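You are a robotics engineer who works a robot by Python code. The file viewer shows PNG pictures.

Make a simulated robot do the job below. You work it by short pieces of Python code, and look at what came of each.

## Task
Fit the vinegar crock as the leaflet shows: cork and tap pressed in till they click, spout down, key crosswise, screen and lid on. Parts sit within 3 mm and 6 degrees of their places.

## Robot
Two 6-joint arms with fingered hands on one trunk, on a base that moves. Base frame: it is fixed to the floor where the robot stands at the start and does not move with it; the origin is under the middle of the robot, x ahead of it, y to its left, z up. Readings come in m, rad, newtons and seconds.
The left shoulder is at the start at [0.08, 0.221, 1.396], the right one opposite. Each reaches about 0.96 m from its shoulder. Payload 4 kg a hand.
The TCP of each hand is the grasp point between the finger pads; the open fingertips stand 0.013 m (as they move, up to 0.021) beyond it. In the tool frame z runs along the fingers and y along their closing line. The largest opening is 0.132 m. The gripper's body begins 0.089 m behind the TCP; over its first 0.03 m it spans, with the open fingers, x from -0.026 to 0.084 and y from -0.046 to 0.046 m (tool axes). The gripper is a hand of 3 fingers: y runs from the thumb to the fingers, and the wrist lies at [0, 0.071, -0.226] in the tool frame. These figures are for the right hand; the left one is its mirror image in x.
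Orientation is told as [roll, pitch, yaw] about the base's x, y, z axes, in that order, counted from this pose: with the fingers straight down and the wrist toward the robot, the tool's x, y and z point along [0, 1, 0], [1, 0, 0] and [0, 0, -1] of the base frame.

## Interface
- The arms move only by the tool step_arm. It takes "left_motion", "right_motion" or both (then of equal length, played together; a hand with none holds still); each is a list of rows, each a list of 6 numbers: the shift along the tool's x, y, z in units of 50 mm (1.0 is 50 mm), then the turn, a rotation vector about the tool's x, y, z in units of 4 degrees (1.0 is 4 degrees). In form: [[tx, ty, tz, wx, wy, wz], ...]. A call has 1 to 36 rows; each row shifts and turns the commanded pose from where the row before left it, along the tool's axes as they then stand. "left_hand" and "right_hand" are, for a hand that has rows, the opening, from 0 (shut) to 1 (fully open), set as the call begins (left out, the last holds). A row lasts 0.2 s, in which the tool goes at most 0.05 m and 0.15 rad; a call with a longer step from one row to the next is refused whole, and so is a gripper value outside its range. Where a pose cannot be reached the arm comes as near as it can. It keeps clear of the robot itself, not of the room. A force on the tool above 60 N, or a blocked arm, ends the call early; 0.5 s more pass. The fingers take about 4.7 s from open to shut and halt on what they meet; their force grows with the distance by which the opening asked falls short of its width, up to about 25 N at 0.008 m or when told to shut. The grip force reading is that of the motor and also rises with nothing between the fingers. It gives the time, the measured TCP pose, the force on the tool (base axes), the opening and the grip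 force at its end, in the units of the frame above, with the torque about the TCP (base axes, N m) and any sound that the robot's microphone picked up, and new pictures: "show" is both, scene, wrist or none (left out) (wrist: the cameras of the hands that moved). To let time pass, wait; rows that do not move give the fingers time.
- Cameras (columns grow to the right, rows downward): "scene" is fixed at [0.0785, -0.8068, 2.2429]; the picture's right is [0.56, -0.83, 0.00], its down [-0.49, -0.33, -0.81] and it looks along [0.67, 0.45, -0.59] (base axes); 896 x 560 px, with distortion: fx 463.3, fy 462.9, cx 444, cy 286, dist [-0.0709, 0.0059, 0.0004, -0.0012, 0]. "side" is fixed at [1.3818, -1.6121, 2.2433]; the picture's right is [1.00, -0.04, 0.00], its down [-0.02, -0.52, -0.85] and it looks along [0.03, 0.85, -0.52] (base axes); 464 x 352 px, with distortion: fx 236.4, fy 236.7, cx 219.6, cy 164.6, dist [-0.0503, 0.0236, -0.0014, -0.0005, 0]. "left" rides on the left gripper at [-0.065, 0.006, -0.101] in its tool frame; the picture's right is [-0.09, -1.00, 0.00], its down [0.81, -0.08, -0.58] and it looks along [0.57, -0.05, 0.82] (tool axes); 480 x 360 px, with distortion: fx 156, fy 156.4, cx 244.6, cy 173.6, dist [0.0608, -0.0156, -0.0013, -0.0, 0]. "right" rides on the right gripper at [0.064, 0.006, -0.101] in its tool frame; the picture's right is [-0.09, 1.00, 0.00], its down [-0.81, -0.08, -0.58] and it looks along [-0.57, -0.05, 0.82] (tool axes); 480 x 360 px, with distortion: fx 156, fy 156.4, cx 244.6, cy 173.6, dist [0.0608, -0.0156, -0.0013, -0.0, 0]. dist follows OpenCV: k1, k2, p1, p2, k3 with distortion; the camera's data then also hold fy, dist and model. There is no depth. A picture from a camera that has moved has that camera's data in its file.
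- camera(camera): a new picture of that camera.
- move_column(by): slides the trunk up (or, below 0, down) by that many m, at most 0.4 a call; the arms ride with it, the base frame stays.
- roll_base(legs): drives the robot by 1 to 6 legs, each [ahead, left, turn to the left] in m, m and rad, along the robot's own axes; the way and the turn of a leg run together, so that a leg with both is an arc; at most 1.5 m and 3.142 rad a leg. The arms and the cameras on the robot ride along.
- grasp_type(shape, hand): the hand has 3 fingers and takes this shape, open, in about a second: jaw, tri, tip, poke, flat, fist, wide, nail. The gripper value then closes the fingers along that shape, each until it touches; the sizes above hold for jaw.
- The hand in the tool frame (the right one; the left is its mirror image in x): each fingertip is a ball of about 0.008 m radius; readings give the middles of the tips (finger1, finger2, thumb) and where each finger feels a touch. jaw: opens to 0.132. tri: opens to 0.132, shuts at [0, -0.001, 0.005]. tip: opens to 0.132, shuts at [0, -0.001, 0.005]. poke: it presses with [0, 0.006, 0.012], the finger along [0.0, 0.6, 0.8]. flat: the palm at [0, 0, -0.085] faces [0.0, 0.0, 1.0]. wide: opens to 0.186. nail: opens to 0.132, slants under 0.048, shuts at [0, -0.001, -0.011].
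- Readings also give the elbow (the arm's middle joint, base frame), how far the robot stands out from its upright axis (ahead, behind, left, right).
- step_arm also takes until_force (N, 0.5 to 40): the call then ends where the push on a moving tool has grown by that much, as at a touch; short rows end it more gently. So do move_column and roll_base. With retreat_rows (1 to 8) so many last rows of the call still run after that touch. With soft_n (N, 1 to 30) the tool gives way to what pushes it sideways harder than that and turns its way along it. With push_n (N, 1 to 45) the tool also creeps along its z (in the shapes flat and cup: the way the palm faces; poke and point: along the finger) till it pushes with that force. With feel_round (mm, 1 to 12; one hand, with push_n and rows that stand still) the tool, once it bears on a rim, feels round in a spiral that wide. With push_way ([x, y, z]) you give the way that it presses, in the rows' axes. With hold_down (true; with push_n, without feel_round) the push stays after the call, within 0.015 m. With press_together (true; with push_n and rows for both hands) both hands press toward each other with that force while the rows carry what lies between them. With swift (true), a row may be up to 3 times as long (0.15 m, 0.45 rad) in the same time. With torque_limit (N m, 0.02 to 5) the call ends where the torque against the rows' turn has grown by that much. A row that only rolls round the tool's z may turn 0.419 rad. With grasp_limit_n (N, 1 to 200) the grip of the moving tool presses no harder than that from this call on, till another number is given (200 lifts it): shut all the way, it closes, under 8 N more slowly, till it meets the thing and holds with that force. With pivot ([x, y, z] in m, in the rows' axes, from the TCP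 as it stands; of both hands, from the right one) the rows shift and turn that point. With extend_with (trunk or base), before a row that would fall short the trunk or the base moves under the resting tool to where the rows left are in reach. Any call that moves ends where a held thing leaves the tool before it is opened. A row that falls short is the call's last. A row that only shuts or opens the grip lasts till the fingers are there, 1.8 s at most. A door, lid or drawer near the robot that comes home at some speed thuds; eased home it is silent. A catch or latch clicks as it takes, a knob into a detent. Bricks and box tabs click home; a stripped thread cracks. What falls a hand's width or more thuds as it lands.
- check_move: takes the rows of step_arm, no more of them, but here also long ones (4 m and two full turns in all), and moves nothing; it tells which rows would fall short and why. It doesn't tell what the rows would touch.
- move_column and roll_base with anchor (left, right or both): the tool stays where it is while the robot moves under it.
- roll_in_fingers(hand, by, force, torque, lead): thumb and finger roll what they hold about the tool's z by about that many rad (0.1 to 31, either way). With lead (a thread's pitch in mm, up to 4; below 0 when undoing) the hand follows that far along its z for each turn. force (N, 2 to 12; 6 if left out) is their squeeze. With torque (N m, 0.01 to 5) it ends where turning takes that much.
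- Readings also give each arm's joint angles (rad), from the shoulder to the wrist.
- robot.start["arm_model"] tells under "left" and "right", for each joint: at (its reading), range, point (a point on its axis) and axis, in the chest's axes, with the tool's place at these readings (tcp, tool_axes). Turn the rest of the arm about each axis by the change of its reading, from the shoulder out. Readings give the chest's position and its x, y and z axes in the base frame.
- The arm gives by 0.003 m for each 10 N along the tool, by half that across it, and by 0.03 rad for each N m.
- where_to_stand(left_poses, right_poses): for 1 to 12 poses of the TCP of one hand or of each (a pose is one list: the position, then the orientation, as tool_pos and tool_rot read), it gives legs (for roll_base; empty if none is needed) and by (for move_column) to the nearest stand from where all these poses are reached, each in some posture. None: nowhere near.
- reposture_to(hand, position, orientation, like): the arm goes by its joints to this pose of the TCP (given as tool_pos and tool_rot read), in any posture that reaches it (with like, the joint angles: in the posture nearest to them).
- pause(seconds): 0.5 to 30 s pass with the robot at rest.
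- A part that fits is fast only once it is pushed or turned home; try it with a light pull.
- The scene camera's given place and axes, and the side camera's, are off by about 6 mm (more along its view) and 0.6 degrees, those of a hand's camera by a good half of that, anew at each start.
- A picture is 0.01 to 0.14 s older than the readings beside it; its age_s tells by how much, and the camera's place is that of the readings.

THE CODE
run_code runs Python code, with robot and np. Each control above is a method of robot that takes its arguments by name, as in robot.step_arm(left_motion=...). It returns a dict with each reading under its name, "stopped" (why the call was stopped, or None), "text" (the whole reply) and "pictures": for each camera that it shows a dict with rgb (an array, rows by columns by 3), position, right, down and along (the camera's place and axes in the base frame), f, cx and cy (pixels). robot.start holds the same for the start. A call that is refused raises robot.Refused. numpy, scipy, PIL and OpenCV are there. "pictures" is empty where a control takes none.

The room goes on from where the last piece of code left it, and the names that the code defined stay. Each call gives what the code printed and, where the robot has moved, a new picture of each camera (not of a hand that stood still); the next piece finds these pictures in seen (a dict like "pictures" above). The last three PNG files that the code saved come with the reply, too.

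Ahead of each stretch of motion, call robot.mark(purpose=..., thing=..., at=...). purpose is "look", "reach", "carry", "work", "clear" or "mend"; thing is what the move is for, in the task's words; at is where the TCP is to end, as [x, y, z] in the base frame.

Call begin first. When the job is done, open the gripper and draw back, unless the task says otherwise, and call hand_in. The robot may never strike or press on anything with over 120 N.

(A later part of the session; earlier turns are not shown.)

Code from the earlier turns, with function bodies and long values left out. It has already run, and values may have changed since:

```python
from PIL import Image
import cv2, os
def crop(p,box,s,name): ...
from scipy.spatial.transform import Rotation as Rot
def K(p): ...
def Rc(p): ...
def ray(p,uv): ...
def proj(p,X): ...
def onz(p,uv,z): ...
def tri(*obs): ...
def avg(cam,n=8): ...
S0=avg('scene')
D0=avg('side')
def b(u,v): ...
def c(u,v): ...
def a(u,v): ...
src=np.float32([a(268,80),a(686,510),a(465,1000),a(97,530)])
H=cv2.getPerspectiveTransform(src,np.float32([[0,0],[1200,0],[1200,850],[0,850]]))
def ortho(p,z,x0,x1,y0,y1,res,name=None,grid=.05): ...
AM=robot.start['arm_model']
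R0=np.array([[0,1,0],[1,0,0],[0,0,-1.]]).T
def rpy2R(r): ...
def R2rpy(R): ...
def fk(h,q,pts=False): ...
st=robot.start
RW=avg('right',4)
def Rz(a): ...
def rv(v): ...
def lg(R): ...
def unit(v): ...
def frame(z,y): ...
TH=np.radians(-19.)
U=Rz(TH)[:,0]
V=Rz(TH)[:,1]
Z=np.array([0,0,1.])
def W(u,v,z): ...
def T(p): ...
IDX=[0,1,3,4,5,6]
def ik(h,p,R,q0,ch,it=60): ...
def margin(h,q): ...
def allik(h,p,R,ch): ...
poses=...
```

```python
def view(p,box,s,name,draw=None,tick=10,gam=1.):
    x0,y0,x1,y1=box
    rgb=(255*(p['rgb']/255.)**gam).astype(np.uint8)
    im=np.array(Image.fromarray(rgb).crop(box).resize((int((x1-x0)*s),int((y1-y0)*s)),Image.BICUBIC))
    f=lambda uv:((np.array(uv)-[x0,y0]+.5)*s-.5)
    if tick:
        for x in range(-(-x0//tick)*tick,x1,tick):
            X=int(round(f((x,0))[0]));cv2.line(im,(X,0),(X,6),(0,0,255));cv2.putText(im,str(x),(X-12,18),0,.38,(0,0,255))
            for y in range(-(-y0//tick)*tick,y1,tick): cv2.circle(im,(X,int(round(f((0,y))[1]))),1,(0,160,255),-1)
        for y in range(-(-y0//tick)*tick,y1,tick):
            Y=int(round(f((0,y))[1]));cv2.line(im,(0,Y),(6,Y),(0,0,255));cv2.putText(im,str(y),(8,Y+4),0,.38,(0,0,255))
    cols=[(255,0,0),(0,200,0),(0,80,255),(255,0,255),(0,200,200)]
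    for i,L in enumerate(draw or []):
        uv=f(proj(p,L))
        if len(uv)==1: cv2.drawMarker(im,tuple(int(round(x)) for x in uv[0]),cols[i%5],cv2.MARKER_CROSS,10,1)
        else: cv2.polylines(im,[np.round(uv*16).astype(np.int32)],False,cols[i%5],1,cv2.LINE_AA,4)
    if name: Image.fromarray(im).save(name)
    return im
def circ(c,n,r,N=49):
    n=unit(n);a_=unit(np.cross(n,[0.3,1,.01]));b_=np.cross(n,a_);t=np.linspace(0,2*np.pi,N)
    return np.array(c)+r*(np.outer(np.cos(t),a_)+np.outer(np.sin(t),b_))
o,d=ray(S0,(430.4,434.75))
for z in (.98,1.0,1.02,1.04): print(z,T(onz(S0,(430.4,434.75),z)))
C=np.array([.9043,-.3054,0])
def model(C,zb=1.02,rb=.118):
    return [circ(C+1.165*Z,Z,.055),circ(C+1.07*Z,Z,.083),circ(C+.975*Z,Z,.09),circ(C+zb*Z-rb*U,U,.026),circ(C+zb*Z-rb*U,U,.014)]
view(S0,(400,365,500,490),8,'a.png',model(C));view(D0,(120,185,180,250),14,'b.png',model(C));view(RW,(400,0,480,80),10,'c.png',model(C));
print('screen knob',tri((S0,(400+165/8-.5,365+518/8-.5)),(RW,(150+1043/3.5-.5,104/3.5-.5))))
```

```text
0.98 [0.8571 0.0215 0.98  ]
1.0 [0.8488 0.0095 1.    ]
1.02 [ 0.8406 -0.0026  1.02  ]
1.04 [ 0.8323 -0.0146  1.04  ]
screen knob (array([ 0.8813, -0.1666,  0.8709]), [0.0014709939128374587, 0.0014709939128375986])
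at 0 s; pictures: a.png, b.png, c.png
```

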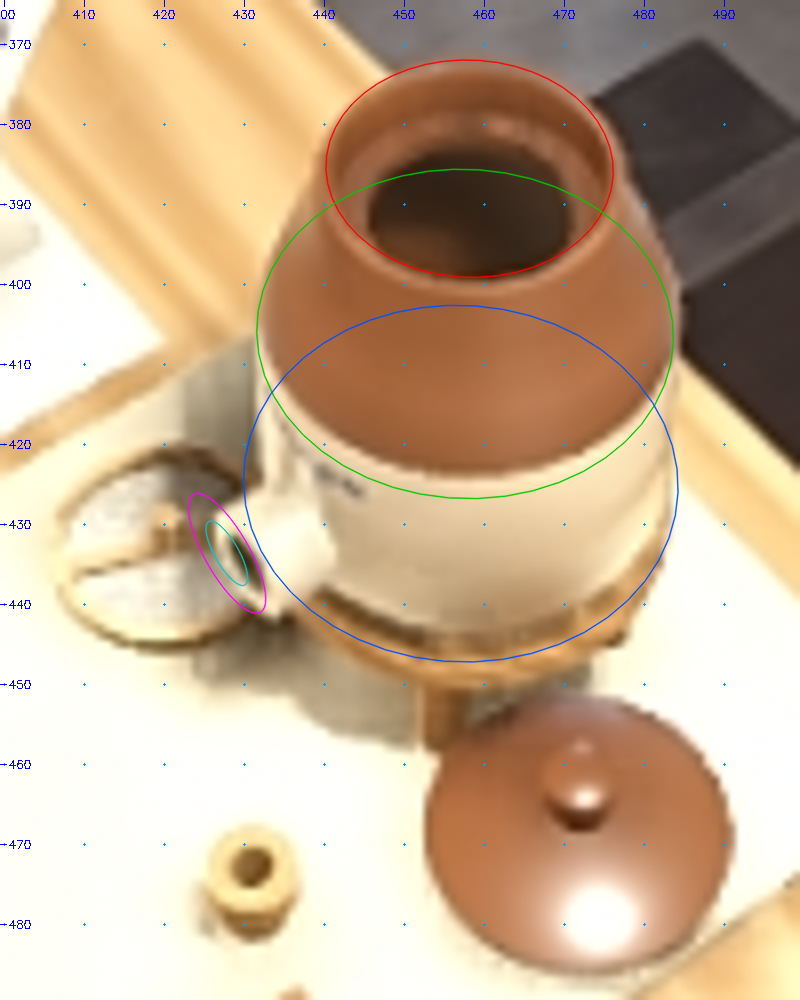

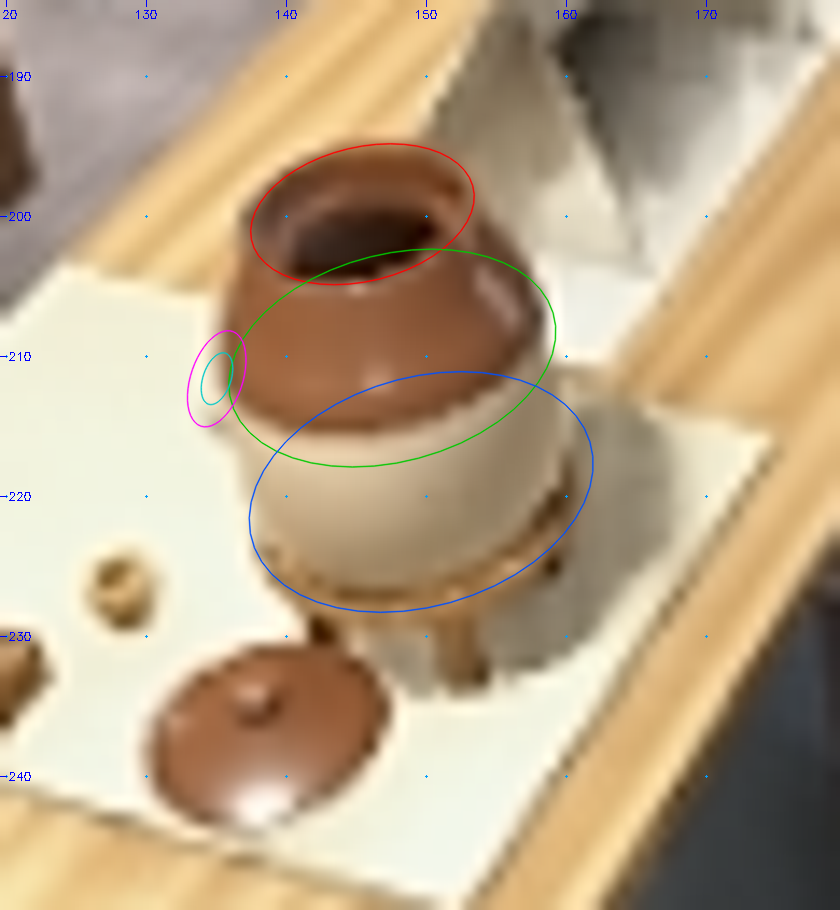

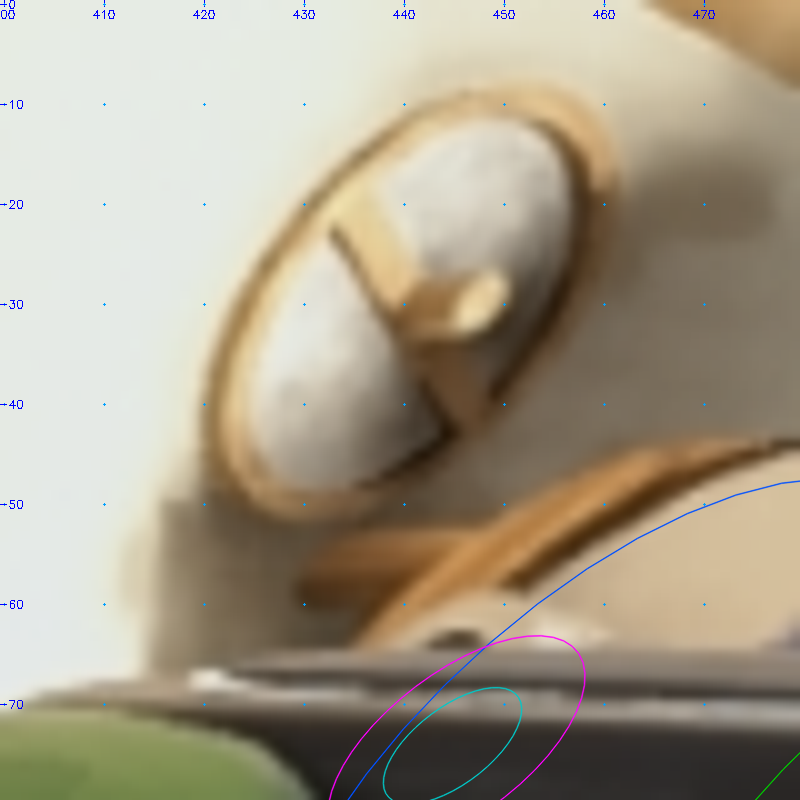

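```python
def yv(deg): return np.cos(np.radians(deg))*U+np.sin(np.radians(deg))*V
poses=[('right','hover',W(.77,-.085,1.05),frame(-Z,yv(-130))),('right','cork',W(.798,-.062,.92),frame(-Z,yv(-130))),('right','corkin',W(.83,.012,1.0),frame(U,-V)),('right','tap',W(.682,-.137,.95),frame(-Z,-V)),('right','tapup',W(.682,-.137,1.02),frame(-Z,-V)),('right','tapin',W(.73,.012,1.0),frame(U,-V)),
('right','lid',W(.924,-.112,.93),frame(-Z+.3*V+.2*U,yv(-160))),('right','lidon',W(.955,.006,1.22),frame(-Z+.1*V+.35*U,yv(-115))),
('left','read',W(.56,.33,1.1),frame(-Z+.7*U,yv(-80))),('left','obs',W(.78,.13,1.02),frame(-Z-.7*V,yv(-165))),
('left','key',W(.759,-.137,.94),frame(-Z+.4*U,-V)),('left','keyin',W(.79,.012,1.05),frame(-Z-.4*V,-U)),('left','scr',W(.861,.096,.91),frame(-Z,yv(-135))),('left','scron',W(.955,.006,1.2),frame(-Z,yv(-150)))]
for d,e_,hz in [(.2,0,1.5),(.2,0,1.53),(.2,-0.04,1.53)]:
    print(d,e_,hz);ch=(W(d,e_,hz),Rz(TH))
    for h,n,p,R in poses:
        print('  ',h,n,[(np.degrees(q[IDX]).round().astype(int).tolist(),int(np.degrees(margin(h,q)))) for q in allik(h,p,R,ch)])
```

```text
0.2 0 1.5
   right hover [([-10, 15, 103, 24, -86, 146], 26), ([-10, 15, 103, -156, 86, -34], 8)]
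   right cork [([-12, 17, 79, 26, -64, 138], 34), ([-12, 17, 79, -154, 64, -42], 9)]
   right corkin [([-26, 1, 73, 137, -20, -49], 26), ([-26, 1, 73, -43, 20, 131], 41)]
   right tap [([-2, 4, 100, 41, -100, 101], 15), ([-2, 4, 100, -139, 100, -79], 15)]
   right tapup [([-2, 6, 109, 43, -108, 108], 6), ([-2, 6, 109, -137, 108, -72], 6)]
   right tapin [([-36, -12, 87, 164, -16, -74], 0), ([-36, -12, 87, -16, 16, 106], 53)]
   right lid [([-3, 26, 60, 35, -38, 151], 21), ([-3, 26, 60, -145, 38, -29], 19)]
   right lidon [([-14, 44, 79, 32, -78, 128], 36), ([-14, 44, 79, -148, 78, -52], 16)]
   left read [([14, -29, 149, -32, -84, -90], -1), ([14, -29, 149, 148, 84, 90], -1)]
   left obs [([3, 9, 100, 23, -70, -159], 13), ([3, 9, 100, -157, 70, 21], 6)]
   left key [([-47, 35, 50, -41, -102, -38], 12), ([-47, 35, 50, 139, 102, 142], 12)]
   left keyin [([-16, 15, 100, 6, -71, -156], 16), ([-16, 15, 100, -174, 71, 24], -9)]
   left scr [([-18, 31, 55, -38, -70, -109], 45), ([-18, 31, 55, 142, 70, 71], 21)]
   left scron [([-22, 57, 55, -30, -86, -133], 29), ([-22, 57, 55, 150, 86, 47], 14)]
0.2 0 1.53
   right hover [([-10, 14, 99, 25, -81, 144], 28), ([-10, 14, 99, -155, 81, -36], 8)]
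   right cork [([-12, 17, 73, 27, -59, 135], 37), ([-12, 17, 73, -153, 59, -45], 11)]
   right corkin [([-26, 3, 65, 146, -25, -59], 17), ([-26, 3, 65, -34, 25, 121], 50)]
   right tap [([-2, 4, 95, 40, -96, 97], 19), ([-2, 4, 95, -140, 96, -83], 19)]
   right tapup [([-2, 5, 105, 42, -104, 105], 10), ([-2, 5, 105, -138, 104, -75], 10)]
   right tapin [([-36, -10, 80, 168, -21, -78], -3), ([-36, -10, 80, -12, 21, 102], 55)]
   right lid [([-3, 28, 52, 41, -33, 144], 27), ([-3, 28, 52, -139, 33, -36], 24)]
   right lidon [([-14, 42, 77, 33, -75, 126], 39), ([-14, 42, 77, -147, 75, -54], 16)]
   left read [([14, -31, 145, -33, -79, -86], 2), ([14, -31, 145, 147, 79, 94], 2)]
   left obs [([3, 9, 96, 24, -66, -161], 11), ([3, 9, 96, -156, 66, 19], 7)]
   left key [([-47, 37, 41, -41, -97, -33], 17), ([-47, 37, 41, 139, 97, 147], 17)]
   left keyin [([-16, 14, 97, 6, -66, -156], 15), ([-16, 14, 97, -174, 66, 24], -9)]
   left scr [([-18, 32, 47, -39, -65, -104], 45), ([-18, 32, 47, 141, 65, 76], 23)]
   left scron [([-22, 55, 54, -31, -83, -131], 32), ([-22, 55, 54, 149, 83, 49], 14)]
0.2 -0.04 1.53
   right hover [([-15, 15, 98, 22, -79, 148], 24), ([-15, 15, 98, -158, 79, -32], 5)]
   right cork [([-17, 19, 71, 25, -57, 139], 32), ([-17, 19, 71, -155, 57, -41], 8)]
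   right corkin [([-32, 7, 61, 159, -23, -70], 5), ([-32, 7, 61, -21, 23, 110], 59)]
   right tap [([-8, 4, 95, 40, -92, 102], 22), ([-8, 4, 95, -140, 92, -78], 22)]
   right tapup [([-8, 6, 105, 40, -101, 109], 14), ([-8, 6, 105, -140, 101, -71], 14)]
   right tapin [([-42, -6, 76, -175, -20, -95], -10), ([-42, -6, 76, 5, 20, 85], 59)]
   right lid [([-7, 29, 51, 37, -30, 150], 22), ([-7, 29, 51, -143, 30, -30], 20)]
   right lidon [([-17, 44, 74, 30, -72, 128], 42), ([-17, 44, 74, -150, 72, -52], 14)]
   left read [([26, -29, 143, -25, -74, -97], 3), ([26, -29, 143, 155, 74, 83], 3)]
   left obs [([9, 9, 95, 27, -68, -166], 6), ([9, 9, 95, -153, 68, 14], 10)]
   left key [([-44, 30, 54, -42, -100, -39], 15), ([-44, 30, 54, 138, 100, 141], 15)]
   left keyin [([-11, 12, 98, 10, -67, -161], 10), ([-11, 12, 98, -170, 67, 19], -6)]
   left scr [([-14, 30, 52, -38, -64, -109], 49), ([-14, 30, 52, 142, 64, 71], 21)]
   left scron [([-19, 52, 59, -29, -84, -135], 31), ([-19, 52, 59, 151, 84, 45], 13)]
at 0 s; pictures: none, as the robot has not moved
```

```python
last=dict(robot.start)
def pose(h,r=None):
    r=r or last; return np.array(r[h+'_tool_pos'],float),rpy2R(r[h+'_tool_rot'])
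CMD={h:pose(h) for h in('left','right')}
def chest(): return np.array(last['chest position']),np.array(last['chest axes']).T
def rows_of(start,path):
    p,R=start;rows=[]
    for p2,R2 in path:
        rows.append(np.r_[R.T@(p2-p)/.05,lg(R.T@R2)/np.radians(4)].tolist());p,R=p2,R2
    return rows
def ease(n,ramp=.25):
    t=(np.arange(n)+.5)/n;v=np.minimum(1,np.minimum(t,1-t)/ramp+.15);return np.cumsum(v)/v.sum()
from scipy.interpolate import PchipInterpolator
from scipy.spatial.transform import Slerp
def mkpath(start,wps,dl=.03,da=.11,n=None):
    W_=[start]+list(wps)
    s=np.r_[0,np.cumsum([max(np.linalg.norm(b_[0]-a_[0])/dl,np.linalg.norm(lg(a_[1].T@b_[1]))/da,1e-3) for a_,b_ in zip(W_,W_[1:])])]
    n=n or max(2,int(np.ceil(s[-1]*1.25)))
    t=np.clip(ease(n)*s[-1],0,s[-1])
    Pp=PchipInterpolator(s,np.array([w[0] for w in W_]))(t);Rr=Slerp(s,Rot.from_matrix([w[1] for w in W_]))(t).as_matrix()
    return list(zip(Pp,Rr))
def rep(r,hs=('left','right')):
    print('t',r['time_s'],'stopped:',r['stopped'],[ (k,r[k]) for k in r if k not in robot.start and k!='pictures'])
    for h in hs:
        if h+'_tool_pos' not in r: continue
        p,R=pose(h,r)
        print(' ',h,'uvz',T(p),'err mm',(T(p-CMD[h][0])*1e3).round(1),'deg',np.degrees(T(lg(R@CMD[h][1].T))).round(1),'F',T(r[h+'_ft_force']).round(1),'M',T(r[h+'_ft_torque']).round(2),'w',r[h+'_gripper_width'],'g',r[h+'_finger_force'],'q',np.degrees(np.array(r[h+'_joint angles'])[IDX]).round())
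def play(paths,**kw):
    global last
    for h,pa in paths.items(): kw[h+'_motion']=rows_of(CMD[h],pa)
    r=robot.step_arm(**kw);last={**last,**r}
    for h,pa in paths.items(): CMD[h]=pa[-1]
    rep(r,list(paths))
    if r['stopped'] or any(k in kw for k in('push_n','soft_n')):
        for h in paths: CMD[h]=pose(h)
    return r
def sim(h,path,ch=None,q=None,every=3):
    q=np.array(last[h+'_joint angles']) if q is None else q;ch=ch or chest();m=9;mx=0
    for i,(p,R) in enumerate(path):
        q2,e=ik(h,p,R,q,ch);mx=max(mx,np.abs(q2-q).max());q=q2;m=min(m,margin(h,q))
        if i%every==0 or i==len(path)-1:
            PP=fk(h,q,True)[2]@ch[1].T+ch[0]
            print(i,T(p).round(3),'wrist',T(PP[5]).round(3),'elbow',T(PP[3]).round(2),np.degrees(q[IDX]).round(),'%.4f'%e)
    print('margin',np.degrees(m).round(1),'max step',np.degrees(mx).round(1));return q
chT=(W(.2,.02,1.55),Rz(TH))
qR=allik('right',W(.755,-.09,1.05),frame(-Z+.15*U+.1*V,yv(-130)),chT)[1];qL=allik('left',W(.62,.23,1.06),frame(-Z+.7*U,yv(-90)),chT)[0]
print(np.degrees(qR),np.degrees(qL))
def jpath(h,q1,n):
    q0=np.array(last[h+'_joint angles']);cp,cR=chest();p0,R0_=fk(h,q0);dp=CMD[h][0]-(cR@p0+cp);dR=CMD[h][1]@(cR@R0_).T;out=[]
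    for t in ease(n,.15):
        p,R=fk(h,q0+(q1-q0)*t);out.append((cR@p+cp+dp,dR@cR@R))
    return out
pR=jpath('right',qR,30);pL=jpath('left',qL,30)
for h,pa in(('right',pR),('left',pL)):
    sim(h,pa);rw=np.array(rows_of(CMD[h],pa));print(np.linalg.norm(rw[:,:3],axis=1).max()*.05,np.linalg.norm(rw[:,3:],axis=1).max()*np.radians(4))
print(robot.check_move(left_motion=rows_of(CMD['left'],pL),right_motion=rows_of(CMD['right'],pR))['text'])
```

```text
[  -5.0237    4.4892    0.      105.1867 -147.0443   71.8648  -45.7839] [-20.8448 -22.9537   0.     128.3051 -49.137  -89.5831 -62.9972]
0 [ 0.304 -0.142  1.449] wrist [ 0.378 -0.122  1.673] elbow [ 0.51 -0.09  1.36] [  4.  78. 131.   1. 109.  -3.] 0.0000
3 [ 0.295 -0.097  1.448] wrist [ 0.415 -0.108  1.651] elbow [ 0.5  -0.08  1.32] [  3.  73. 129. -11. 106.  -6.] 0.0000
6 [ 0.301 -0.027  1.451] wrist [ 0.464 -0.089  1.61 ] elbow [ 0.49 -0.08  1.27] [  2.  64. 126. -27. 102. -11.] 0.0000
9 [0.332 0.045 1.446] wrist [ 0.506 -0.069  1.558] elbow [ 0.46 -0.08  1.22] [  1.  56. 123. -44.  98. -16.] 0.0000
12 [0.386 0.111 1.419] wrist [ 0.539 -0.051  1.497] elbow [ 0.43 -0.09  1.17] [  0.  48. 120. -61.  93. -21.] 0.0000
15 [0.451 0.163 1.36 ] wrist [ 0.562 -0.035  1.428] elbow [ 0.4  -0.09  1.13] [ -1.  39. 117. -78.  89. -26.] 0.0000
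18 [0.512 0.191 1.269] wrist [ 0.572 -0.022  1.352] elbow [ 0.36 -0.1   1.09] [ -2.  31. 114. -95.  85. -31.] 0.0000
21 [0.558 0.189 1.152] wrist [ 0.569 -0.014  1.273] elbow [ 0.32 -0.12  1.06] [  -3.   23.  111. -111.   80.  -36.] 0.0000
24 [0.577 0.155 1.026] wrist [ 0.553 -0.011  1.192] elbow [ 0.27 -0.13  1.04] [  -4.   15.  108. -128.   76.  -40.] 0.0000
27 [0.571 0.099 0.92 ] wrist [ 0.527 -0.014  1.123] elbow [ 0.23 -0.15  1.03] [  -5.    7.  105. -143.   73.  -44.] 0.0000
29 [0.566 0.08  0.893] wrist [ 0.518 -0.016  1.104] elbow [ 0.21 -0.15  1.03] [  -5.    5.  104. -147.   72.  -46.] 0.0002
margin 6.1 max step 5.6
0.045274706730965626 0.12406015365454678
0 [0.412 0.564 0.837] wrist [0.388 0.513 1.066] elbow [0.11 0.31 1.04] [  17.   15.   86.  -13. -110.  -18.] 0.0000
3 [0.415 0.541 0.835] wrist [0.386 0.482 1.062] elbow [0.1  0.3  1.04] [  14.   12.   89.  -16. -108.  -21.] 0.0000
6 [0.415 0.508 0.835] wrist [0.38  0.44  1.058] elbow [0.08 0.28 1.03] [  10.    7.   94.  -20. -106.  -27.] 0.0000
9 [0.412 0.477 0.837] wrist [0.369 0.4   1.056] elbow [0.06 0.26 1.02] [   5.    3.   99.  -24. -104.  -32.] 0.0000
12 [0.405 0.447 0.841] wrist [0.354 0.364 1.056] elbow [0.03 0.24 1.02] [   1.   -1.  103.  -28. -101.  -37.] 0.0000
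15 [0.395 0.42  0.848] wrist [0.335 0.33  1.058] elbow [0.01 0.24 1.02] [ -3.  -5. 108. -32. -99. -42.] 0.0000
18 [0.383 0.395 0.857] wrist [0.314 0.299 1.062] elbow [-0.02  0.23  1.02] [ -7.  -9. 113. -36. -97. -47.] 0.0000
21 [0.368 0.373 0.869] wrist [0.29  0.273 1.068] elbow [-0.05  0.23  1.02] [-11. -14. 118. -40. -94. -52.] 0.0000
24 [0.352 0.355 0.883] wrist [0.265 0.25  1.076] elbow [-0.08  0.23  1.03] [-16. -18. 122. -44. -92. -57.] 0.0000
27 [0.337 0.341 0.898] wrist [0.241 0.233 1.085] elbow [-0.1   0.23  1.03] [-19. -22. 127. -48. -90. -62.] 0.0001
29 [0.333 0.338 0.902] wrist [0.234 0.229 1.088] elbow [-0.11  0.24  1.03] [-20. -23. 128. -49. -89. -63.] 0.0000
margin 5.2 max step 1.7
0.010974294193418034 0.05775753277388737
every row is in reach
left fingertips at the last pose, as now bent (base frame): [[0.417, 0.136, 0.893], [0.436, 0.136, 0.906], [0.426, 0.285, 0.9]]
right fingertips at the last pose, as now bent (base frame): [[0.525, -0.173, 0.878], [0.506, -0.158, 0.877], [0.609, -0.052, 0.903]]
at 0 s; pictures: scene, side
```

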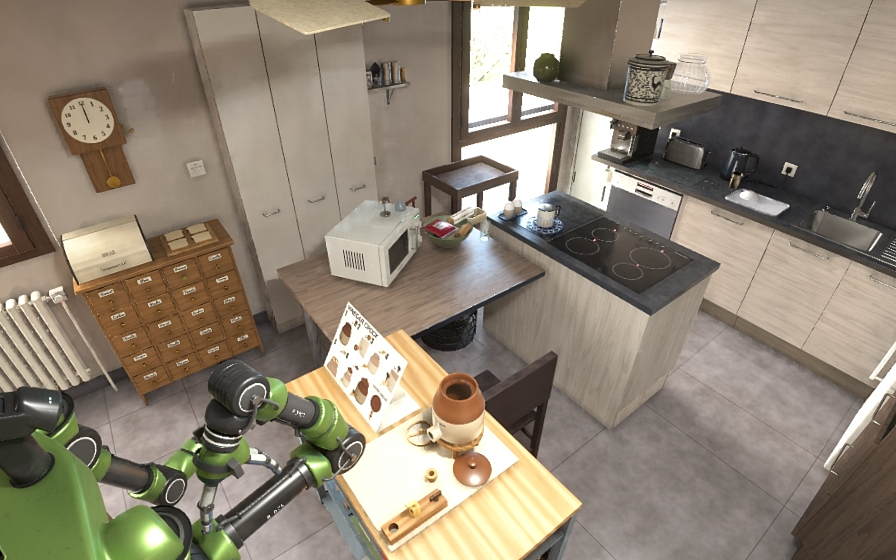

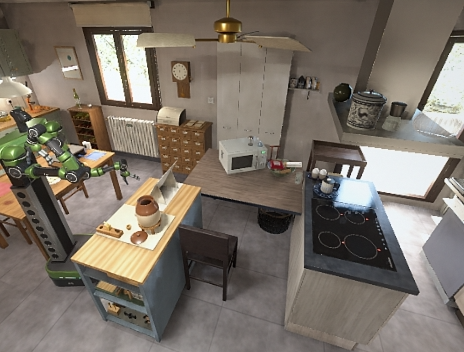

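```python
hov=W(.745,-.085,1.065)
qR=allik('right',hov,frame(-Z+.15*U+.1*V,yv(-130)),chT)[1];qL=allik('left',W(.63,.24,1.06),frame(-Z+.7*U,yv(-90)),chT)[0]
robot.mark(purpose='reach',thing='cork',at=hov.tolist())
r=robot.move_column(by=.155);last={**last,**r};CMD={h:pose(h) for h in CMD};rep(r)
r=play({'right':jpath('right',qR,30),'left':jpath('left',qL,30)},right_hand=.52,left_hand=.35)
print(r['text'])
if not r['stopped']:
    # arc leg: body-frame constant twist
    x,y,hd=last['robot x, y, heading'];dth=TH-hd;dw=Rz(-hd)@(W(.2,.02,0)-[x,y,0])
    A=np.array([[np.sin(dth),-(1-np.cos(dth))],[1-np.cos(dth),np.sin(dth)]])/dth
    leg=np.r_[np.linalg.solve(A,dw[:2]),dth];print(leg)
```

```text
t 2.5 stopped: None []
  left uvz [0.4123 0.5663 0.9908] err mm [0. 0. 0.] deg [0. 0. 0.] F [ 0.2 -0.2  0.1] M [-0.01 -0.01 -0.01] w 0.132 g 0.0 q [  17.   14.   86.  -13. -110.  -17.]
  right uvz [ 0.3074 -0.1468  1.6041] err mm [0. 0. 0.] deg [0. 0. 0.] F [-0.3 -0.6  0.3] M [-0.02  0.02  0.02] w 0.1319 g 0.0 q [  5.  79. 132.   3. 109.  -3.]
t 4.3 stopped: None [('right hand out of reach, approached as far as the arm can', "row 2 (row 2: the arm would meet the robot's body; short by 0.006 m and 0.035 rad)"), ("left joints allow a turn about the tool's z of", [2.618, -3.316]), ("right joints allow a turn about the tool's z of", [1.745, -1.396])]
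  right uvz [ 0.3027 -0.1383  1.6045] err mm [-253.4 -220.4  541. ] deg [ -7.5  -5.5 128. ] F [-1.3 -0.   0.3] M [-0.02  0.    0.01] w 0.0674 g 0.1 q [  5.  78. 132.   1. 108.  -3.]
  left uvz [0.4125 0.5575 0.9928] err mm [ 72.7 207.3 -63.9] deg [-35.3 -13.2  76.7] F [-0.1 -0.4  0.3] M [ 0.01 -0.02 -0.02] w 0.0436 g 0.0 q [  16.   13.   88.  -14. -110.  -19.]
time_s: 4.3
left_tool_pos: [0.5715, 0.3928, 0.9928]
left_tool_rot: [0.199, -0.468, -0.088]
left_ft_force: [-0.2, -0.4, 0.3]
left_ft_torque: [0.0, -0.02, -0.02]
left_gripper_width: 0.0436
left_finger_force: 0.0
left_shape: jaw
left_fingertips: [[-0.0122, 0.029, 0.0046], [0.0125, 0.0294, 0.0047], [-0.0005, -0.0273, 0.0027]]
left_joint angles: [0.283, 0.232, 0.0, 1.532, -0.243, -1.922, -0.325]
left_elbow: [0.1987, 0.2573, 1.1942]
right_tool_pos: [0.2412, -0.2293, 1.6045]
right_tool_rot: [0.031, 0.039, -0.025]
right_ft_force: [-1.2, 0.4, 0.3]
right_ft_torque: [-0.02, 0.01, 0.01]
right_gripper_width: 0.0674
right_finger_force: 0.1
right_shape: jaw
right_fingertips: [[0.0125, 0.0414, 0.0058], [-0.0112, 0.0416, 0.0054], [-0.0006, -0.0426, 0.0047]]
right_joint angles: [0.08, 1.368, 0.0, 2.3, 0.012, 1.88, -0.056]
right_elbow: [0.4512, -0.2516, 1.5153]
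right hand out of reach, approached as far as the arm can: row 2 (row 2: the arm would meet the robot's body; short by 0.006 m and 0.035 rad)
left joints allow a turn about the tool's z of: [2.618, -3.316]
right joints allow a turn about the tool's z of: [1.745, -1.396]
trunk travel left (down, up): [-0.803, 0.037]
robot x, y, heading: [-0.0025, -0.0019, 0.001]
stands out: [0.616, 0.29, 0.415, 0.303]
chest position: [0.0047, 0.0013, 1.5505]
chest axes: [[1.0, 0.0, -0.0027], [0.0, 1.0, -0.0002], [0.0027, 0.0002, 1.0]]
[ 0.2036 -0.0111 -0.3326]
at 4 s; pictures: scene, right, left, side
```

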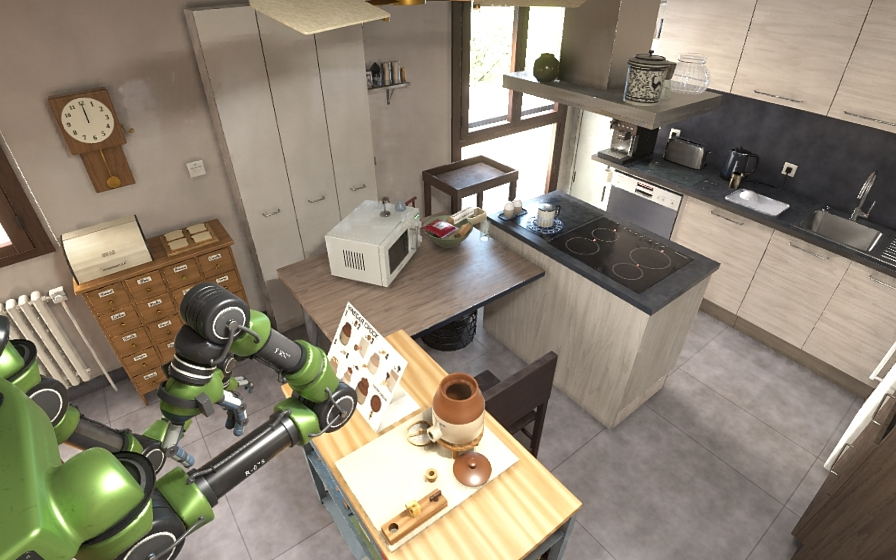

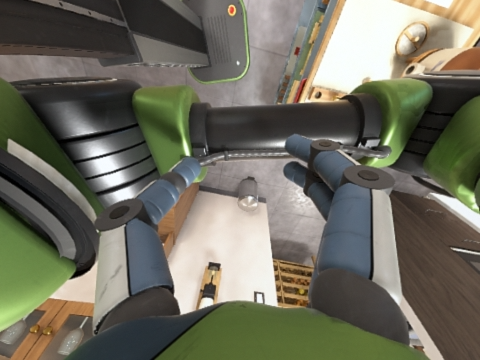

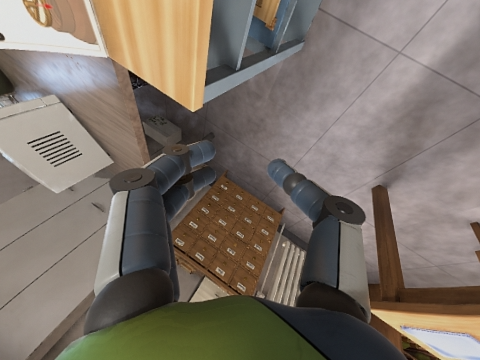

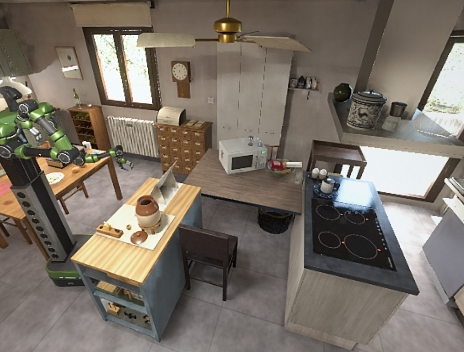

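```python
CMD={h:pose(h) for h in CMD}
def short(r): return [k for k in r if 'out of reach' in k]
def play(paths,**kw):
    global last
    for h,pa in paths.items(): kw[h+'_motion']=rows_of(CMD[h],pa)
    r=robot.step_arm(**kw);last={**last,**r}
    for h,pa in paths.items(): CMD[h]=pa[-1]
    rep(r,list(paths))
    if r['stopped'] or short(r) or any(k in kw for k in('push_n','soft_n')):
        for h in paths: CMD[h]=pose(h)
    r['ok']=not(r['stopped'] or short(r))
    return r
def chk(paths):
    t=robot.check_move(**{h+'_motion':rows_of(CMD[h],pa) for h,pa in paths.items()})['text'];ok=t.startswith('every row is in reach')
    print('check:',t.split('\n')[0] if ok else t);return ok
def jpath(h,q1,n,bump=None):
    q0=np.array(last[h+'_joint angles']);cp,cR=chest();p0,R0_=fk(h,q0);dp=CMD[h][0]-(cR@p0+cp);dR=CMD[h][1]@(cR@R0_).T;out=[]
    for t in ease(n,.15):
        q=q0+(q1-q0)*t+(0 if bump is None else np.array(bump)*t*(1-t)**2)
        p,R=fk(h,q);out.append((cR@p+cp+dp,dR@cR@R))
    return out
pR=jpath('right',qR,30,[0,0,0,-1.2,2.4,-1.0,0]);pL=jpath('left',qL,30)
sim('right',pR);rw=np.array(rows_of(CMD['right'],pR));print(np.linalg.norm(rw[:,:3],axis=1).max()*.05,np.linalg.norm(rw[:,3:],axis=1).max()*np.radians(4))
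chk({'right':pR,'left':pL})
R1=avg('right',4);L1=avg('left',4);view(L1,(0,0,120,70),8,'a.png',tick=0)
```

```text
0 [ 0.301 -0.137  1.607] wrist [ 0.389 -0.118  1.826] elbow [ 0.51 -0.09  1.51] [  4.  77. 130.   1. 108.  -4.] 0.0002
3 [ 0.296 -0.121  1.629] wrist [ 0.449 -0.098  1.808] elbow [ 0.5  -0.08  1.47] [  4.  72. 124.  -2. 101.  -7.] 0.0000
6 [ 0.306 -0.072  1.651] wrist [ 0.516 -0.072  1.759] elbow [ 0.49 -0.08  1.42] [  2.  63. 118. -12.  94. -11.] 0.0000
9 [0.334 0.001 1.65 ] wrist [ 0.561 -0.049  1.696] elbow [ 0.46 -0.08  1.37] [  1.  55. 114. -26.  89. -16.] 0.0000
12 [0.379 0.084 1.615] wrist [ 0.584 -0.032  1.626] elbow [ 0.43 -0.08  1.32] [  0.  47. 111. -43.  86. -21.] 0.0000
15 [0.435 0.157 1.543] wrist [ 0.591 -0.02   1.556] elbow [ 0.4  -0.09  1.28] [ -1.  39. 111. -63.  83. -25.] 0.0000
18 [0.492 0.2   1.438] wrist [ 0.584 -0.012  1.487] elbow [ 0.36 -0.1   1.25] [ -2.  30. 110. -85.  81. -30.] 0.0000
21 [0.538 0.2   1.314] wrist [ 0.568 -0.009  1.42 ] elbow [ 0.31 -0.11  1.22] [  -3.   22.  110. -107.   79.  -34.] 0.0000
24 [0.562 0.159 1.189] wrist [ 0.544 -0.009  1.353] elbow [ 0.26 -0.13  1.2 ] [  -5.   14.  110. -127.   77.  -39.] 0.0000
27 [0.56  0.101 1.09 ] wrist [ 0.517 -0.013  1.293] elbow [ 0.22 -0.15  1.18] [  -6.    6.  109. -144.   75.  -42.] 0.0000
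29 [0.556 0.082 1.064] wrist [ 0.508 -0.015  1.275] elbow [ 0.21 -0.15  1.18] [  -6.    4.  108. -148.   74.  -44.] 0.0002
margin 7.5 max step 7.3
0.04470545810716701 0.1409767868609974
check: every row is in reach
at 4 s; pictures: scene, side, a.png
```

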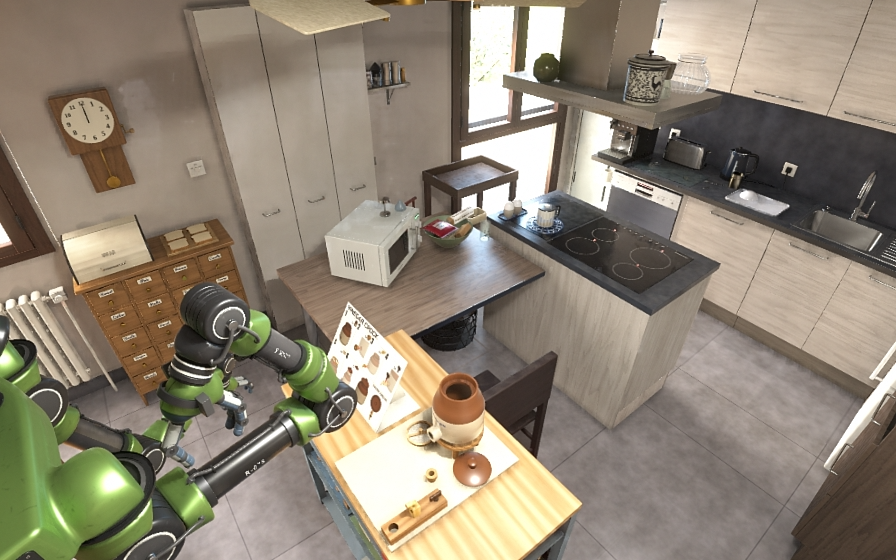

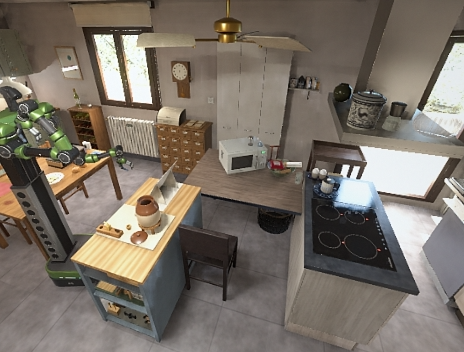

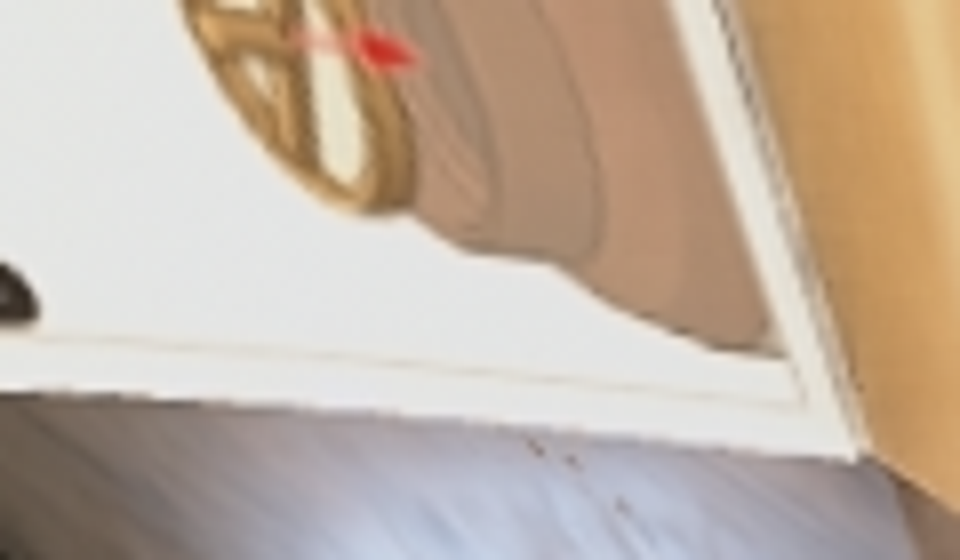

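```python
pR=jpath('right',qR,32,[0,0,0,-2.2,2.4,0,0]);pL=jpath('left',qL,32)
sim('right',pR,every=4);rw=np.array(rows_of(CMD['right'],pR));m1,m2=np.linalg.norm(rw[:,:3],axis=1).max()*.05,np.linalg.norm(rw[:,3:],axis=1).max()*np.radians(4);print(m1,m2)
if m1<.05 and m2<.15 and chk({'right':pR,'left':pL}):
    robot.mark(purpose='reach',thing='cork',at=hov.tolist())
    r=play({'right':pR,'left':pL})
```

```text
0 [ 0.304 -0.137  1.608] wrist [ 0.391 -0.118  1.827] elbow [ 0.51 -0.09  1.51] [  4.  77. 130.   1. 108.  -3.] 0.0000
4 [ 0.326 -0.105  1.638] wrist [ 0.496 -0.084  1.801] elbow [ 0.5  -0.08  1.46] [  3.  70. 117.  -4. 104.  -8.] 0.0000
8 [ 0.363 -0.03   1.64 ] wrist [ 0.585 -0.047  1.717] elbow [ 0.48 -0.08  1.39] [  2.  60. 107. -18. 100. -14.] 0.0000
12 [0.403 0.067 1.597] wrist [ 0.621 -0.022  1.621] elbow [ 0.44 -0.08  1.33] [  0.  49. 104. -38.  95. -19.] 0.0000
16 [0.452 0.155 1.507] wrist [ 0.619 -0.01   1.532] elbow [ 0.4  -0.09  1.28] [ -1.  39. 104. -63.  90. -25.] 0.0000
20 [0.506 0.2   1.38 ] wrist [ 0.596 -0.005  1.453] elbow [ 0.35 -0.1   1.24] [ -2.  28. 106. -90.  85. -31.] 0.0000
24 [0.549 0.183 1.239] wrist [ 0.562 -0.007  1.38 ] elbow [ 0.29 -0.12  1.21] [  -4.   18.  109. -117.   80.  -36.] 0.0000
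28 [0.562 0.114 1.109] wrist [ 0.524 -0.012  1.305] elbow [ 0.23 -0.14  1.18] [  -5.    8.  109. -140.   76.  -42.] 0.0000
31 [0.556 0.082 1.064] wrist [ 0.508 -0.015  1.275] elbow [ 0.21 -0.15  1.18] [  -6.    4.  108. -148.   74.  -44.] 0.0001
margin 6.9 max step 6.8
0.03856589411518079 0.13361823172510834
check: every row is in reach
t 11.5 stopped: None [("left joints allow a turn about the tool's z of", [1.222, -1.047]), ("right joints allow a turn about the tool's z of", [0.349, -1.222])]
  right uvz [0.5565 0.0808 1.0679] err mm [ 0.6 -0.9  3.5] deg [ 0.1 -0.1 -0.2] F [ 0.4 -0.2  0.4] M [0.   0.   0.01] w 0.0677 g 0.0 q [  -6.    4.  109. -148.   74.  -43.]
  left uvz [0.3383 0.351  1.0592] err mm [-1.8  0.5  0.8] deg [ 0.1 -0.2 -0.1] F [ 1.  -0.5  0.5] M [ 0.03 -0.01  0.03] w 0.046 g 0.0 q [-17. -22. 127. -48. -87. -65.]
at 11 s; pictures: scene, right, left, side
```

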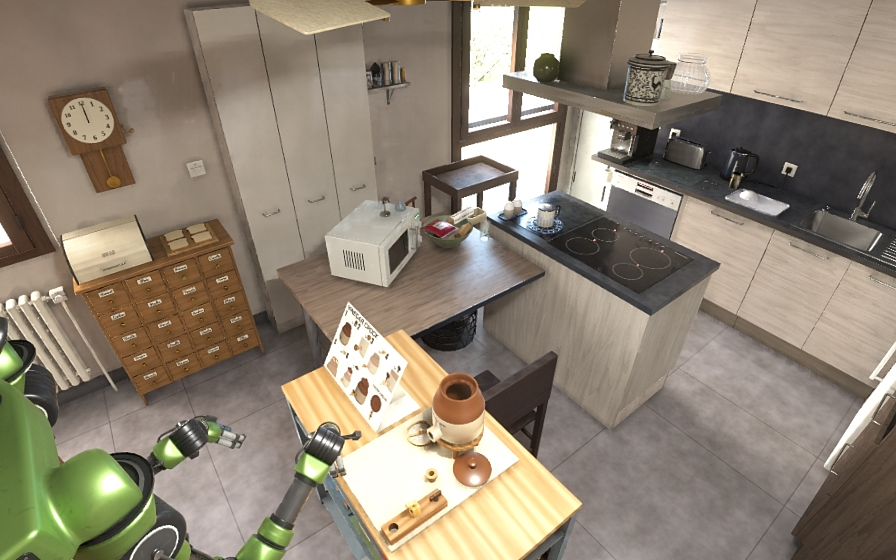

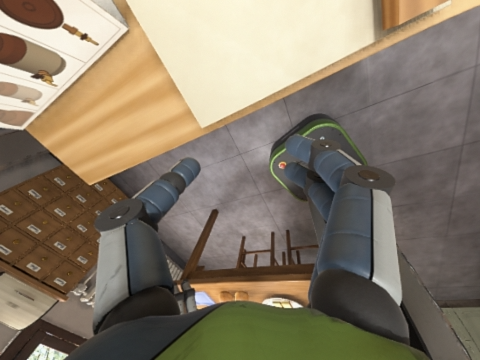

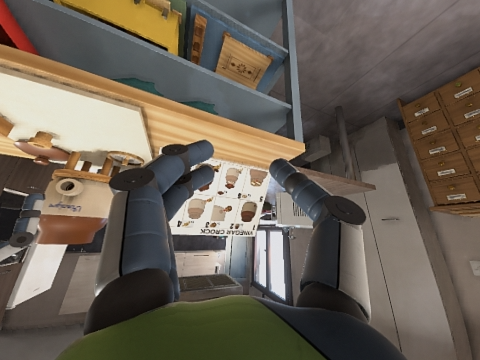

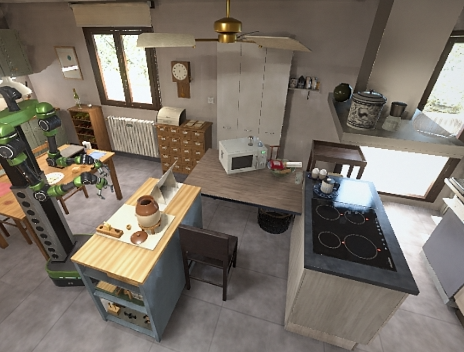

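```python
def snap(h,n=4):
    p=avg(h,n)
    if h in CMD: p['tool']=pose(h);p['h']=h
    return p
R2=snap('right');L2=snap('left');S2=snap('scene')
def look(p,at,fov_m,size=700,up=Z,name=None,draw=None,asp=1.,gam=1.):
    o=np.array(p['position']);al=unit(np.array(at)-o);rt=unit(np.cross(al,up));dn=np.cross(al,rt);f=size*np.linalg.norm(np.array(at)-o)/fov_m
    w=int(size*asp);q=dict(position=o,right=rt,down=dn,along=al,f=f,fy=f,cx=w/2,cy=size/2,dist=np.zeros(5))
    X,Y=np.meshgrid((np.arange(w)-w/2)/f,(np.arange(size)-size/2)/f)
    D=al+X[...,None]*rt+Y[...,None]*dn;c=D@Rc(p).T;x=c[...,0]/c[...,2];y=c[...,1]/c[...,2];r2=x*x+y*y;k=p['dist'];g=1+k[0]*r2+k[1]*r2*r2
    mx=p['f']*(x*g+2*k[2]*x*y+k[3]*(r2+2*x*x))+p['cx'];my=p['fy']*(y*g+k[2]*(r2+2*y*y)+2*k[3]*x*y)+p['cy'];mx[(c[...,2]<=0)|(r2>4.5)]=-10
    q['rgb']=cv2.remap(p['rgb'],mx.astype(np.float32),my.astype(np.float32),cv2.INTER_CUBIC)
    if name: view(q,(0,0,w,size),1,name,draw,tick=50,gam=gam)
    return q
look(R2,W(.77,.3,.95),.2,name='a.png',asp=1.5);q2=look(L2,W(.85,.0,1.0),.36,size=900,name='b.png',draw=model(C,.997,.105),asp=1.2)
p,R=pose('right');view(S2,(280,400,380,500),8,'c.png',[[p],[R2['position']],[p+R@[0,.071,-.226]],[p+R@[.084,0,-.101]]])
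```

```text
at 11 s; pictures: a.png, b.png, c.png
```

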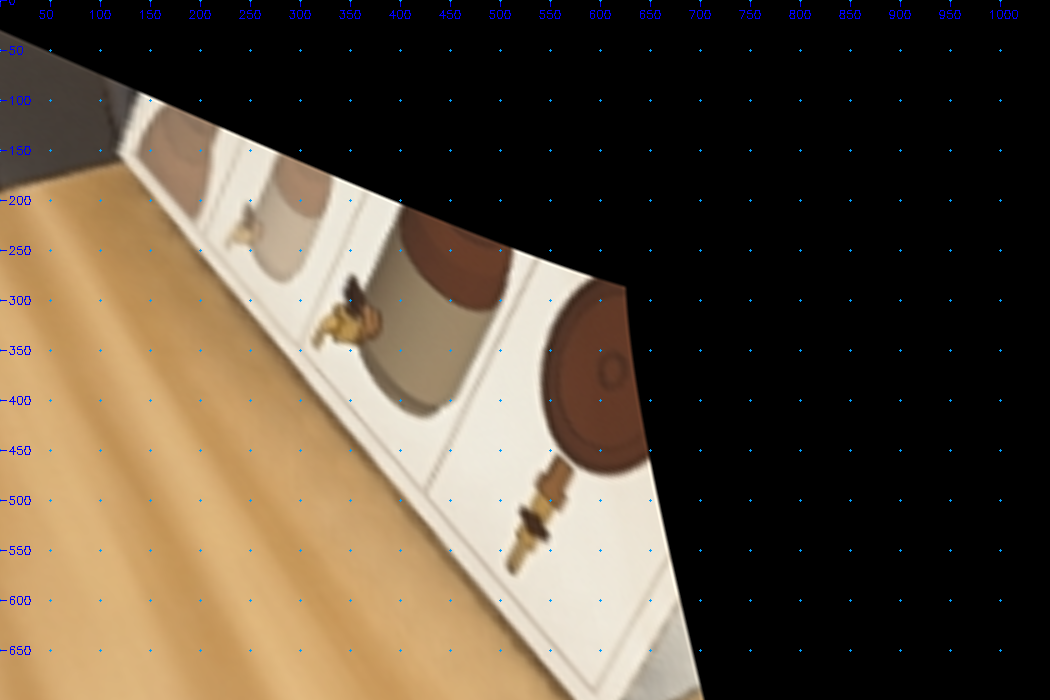

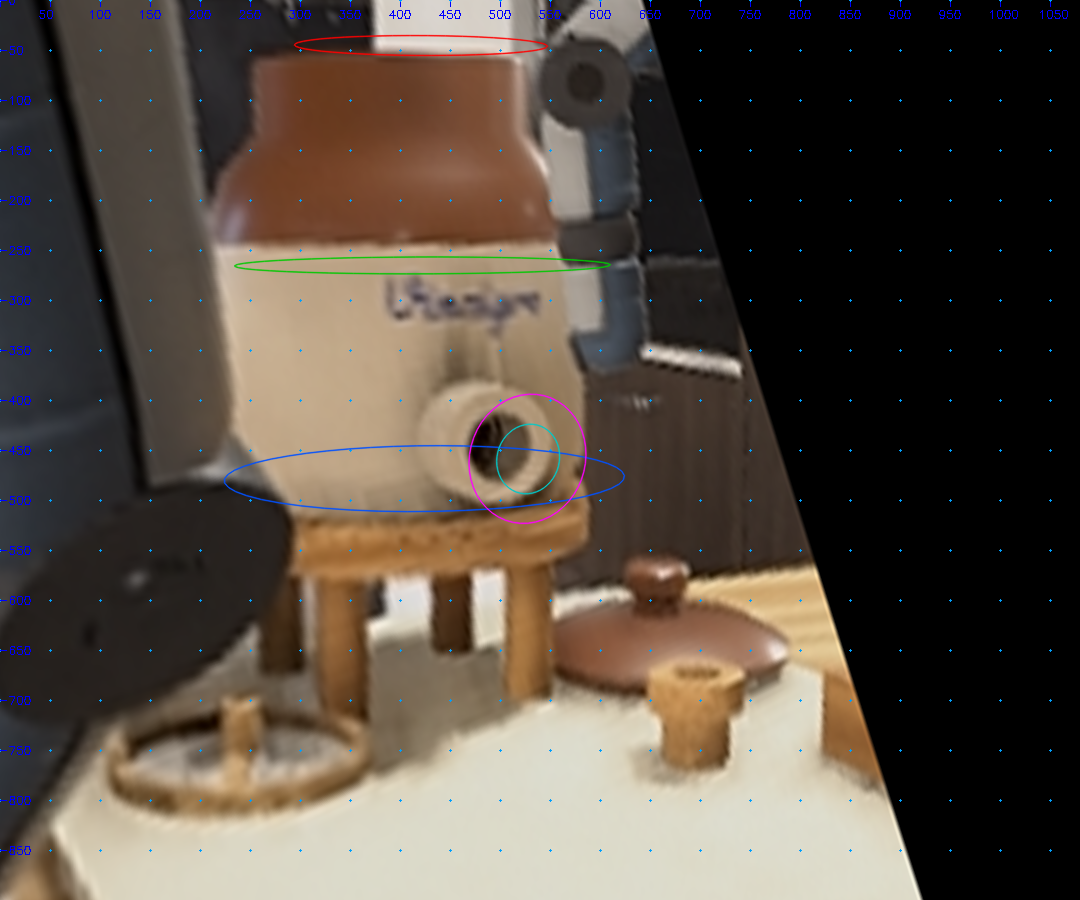

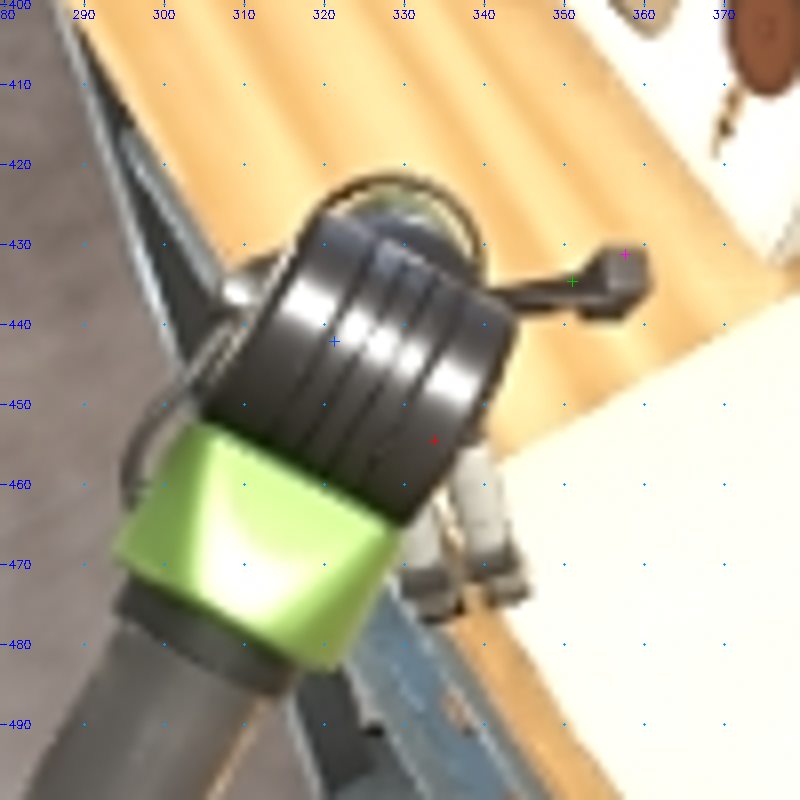

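```python
robot.mark(purpose='reach',thing='cork',at=hov.tolist())
r=robot.roll_base(legs=[[.205,-.005,-.3326]]);last={**last,**r};CMD={h:pose(h) for h in CMD};rep(r);print(r['robot x, y, heading'],T(r['chest position']))
R3=snap('right');L3=snap('left');S3=snap('scene')
look(L3,W(.8,.41,1.02),.32,size=800,name='a.png',asp=1.6)
q3=look(L3,W(.85,.0,1.0),.36,size=900,name='b.png',asp=1.2)
view(R3,(0,0,480,360),2.5,'c.png',tick=20);
```

```text
t 14.1 stopped: None []
  left uvz [0.6391 0.2457 1.0588] err mm [0. 0. 0.] deg [0. 0. 0.] F [-0.1  0.3  0. ] M [ 0.02 -0.02 -0.02] w 0.046 g 0.0 q [-17. -22. 127. -48. -87. -65.]
  right uvz [ 0.7532 -0.0813  1.0687] err mm [0. 0. 0.] deg [0. 0. 0.] F [0.1 0.  0.6] M [0.02 0.02 0.  ] w 0.0677 g 0.0 q [  -6.    4.  109. -148.   74.  -43.]
[0.203, -0.041, -0.345] [0.2047 0.0281 1.5498]
at 14 s; pictures: scene, right, left, side, a.png, b.png, c.png
```

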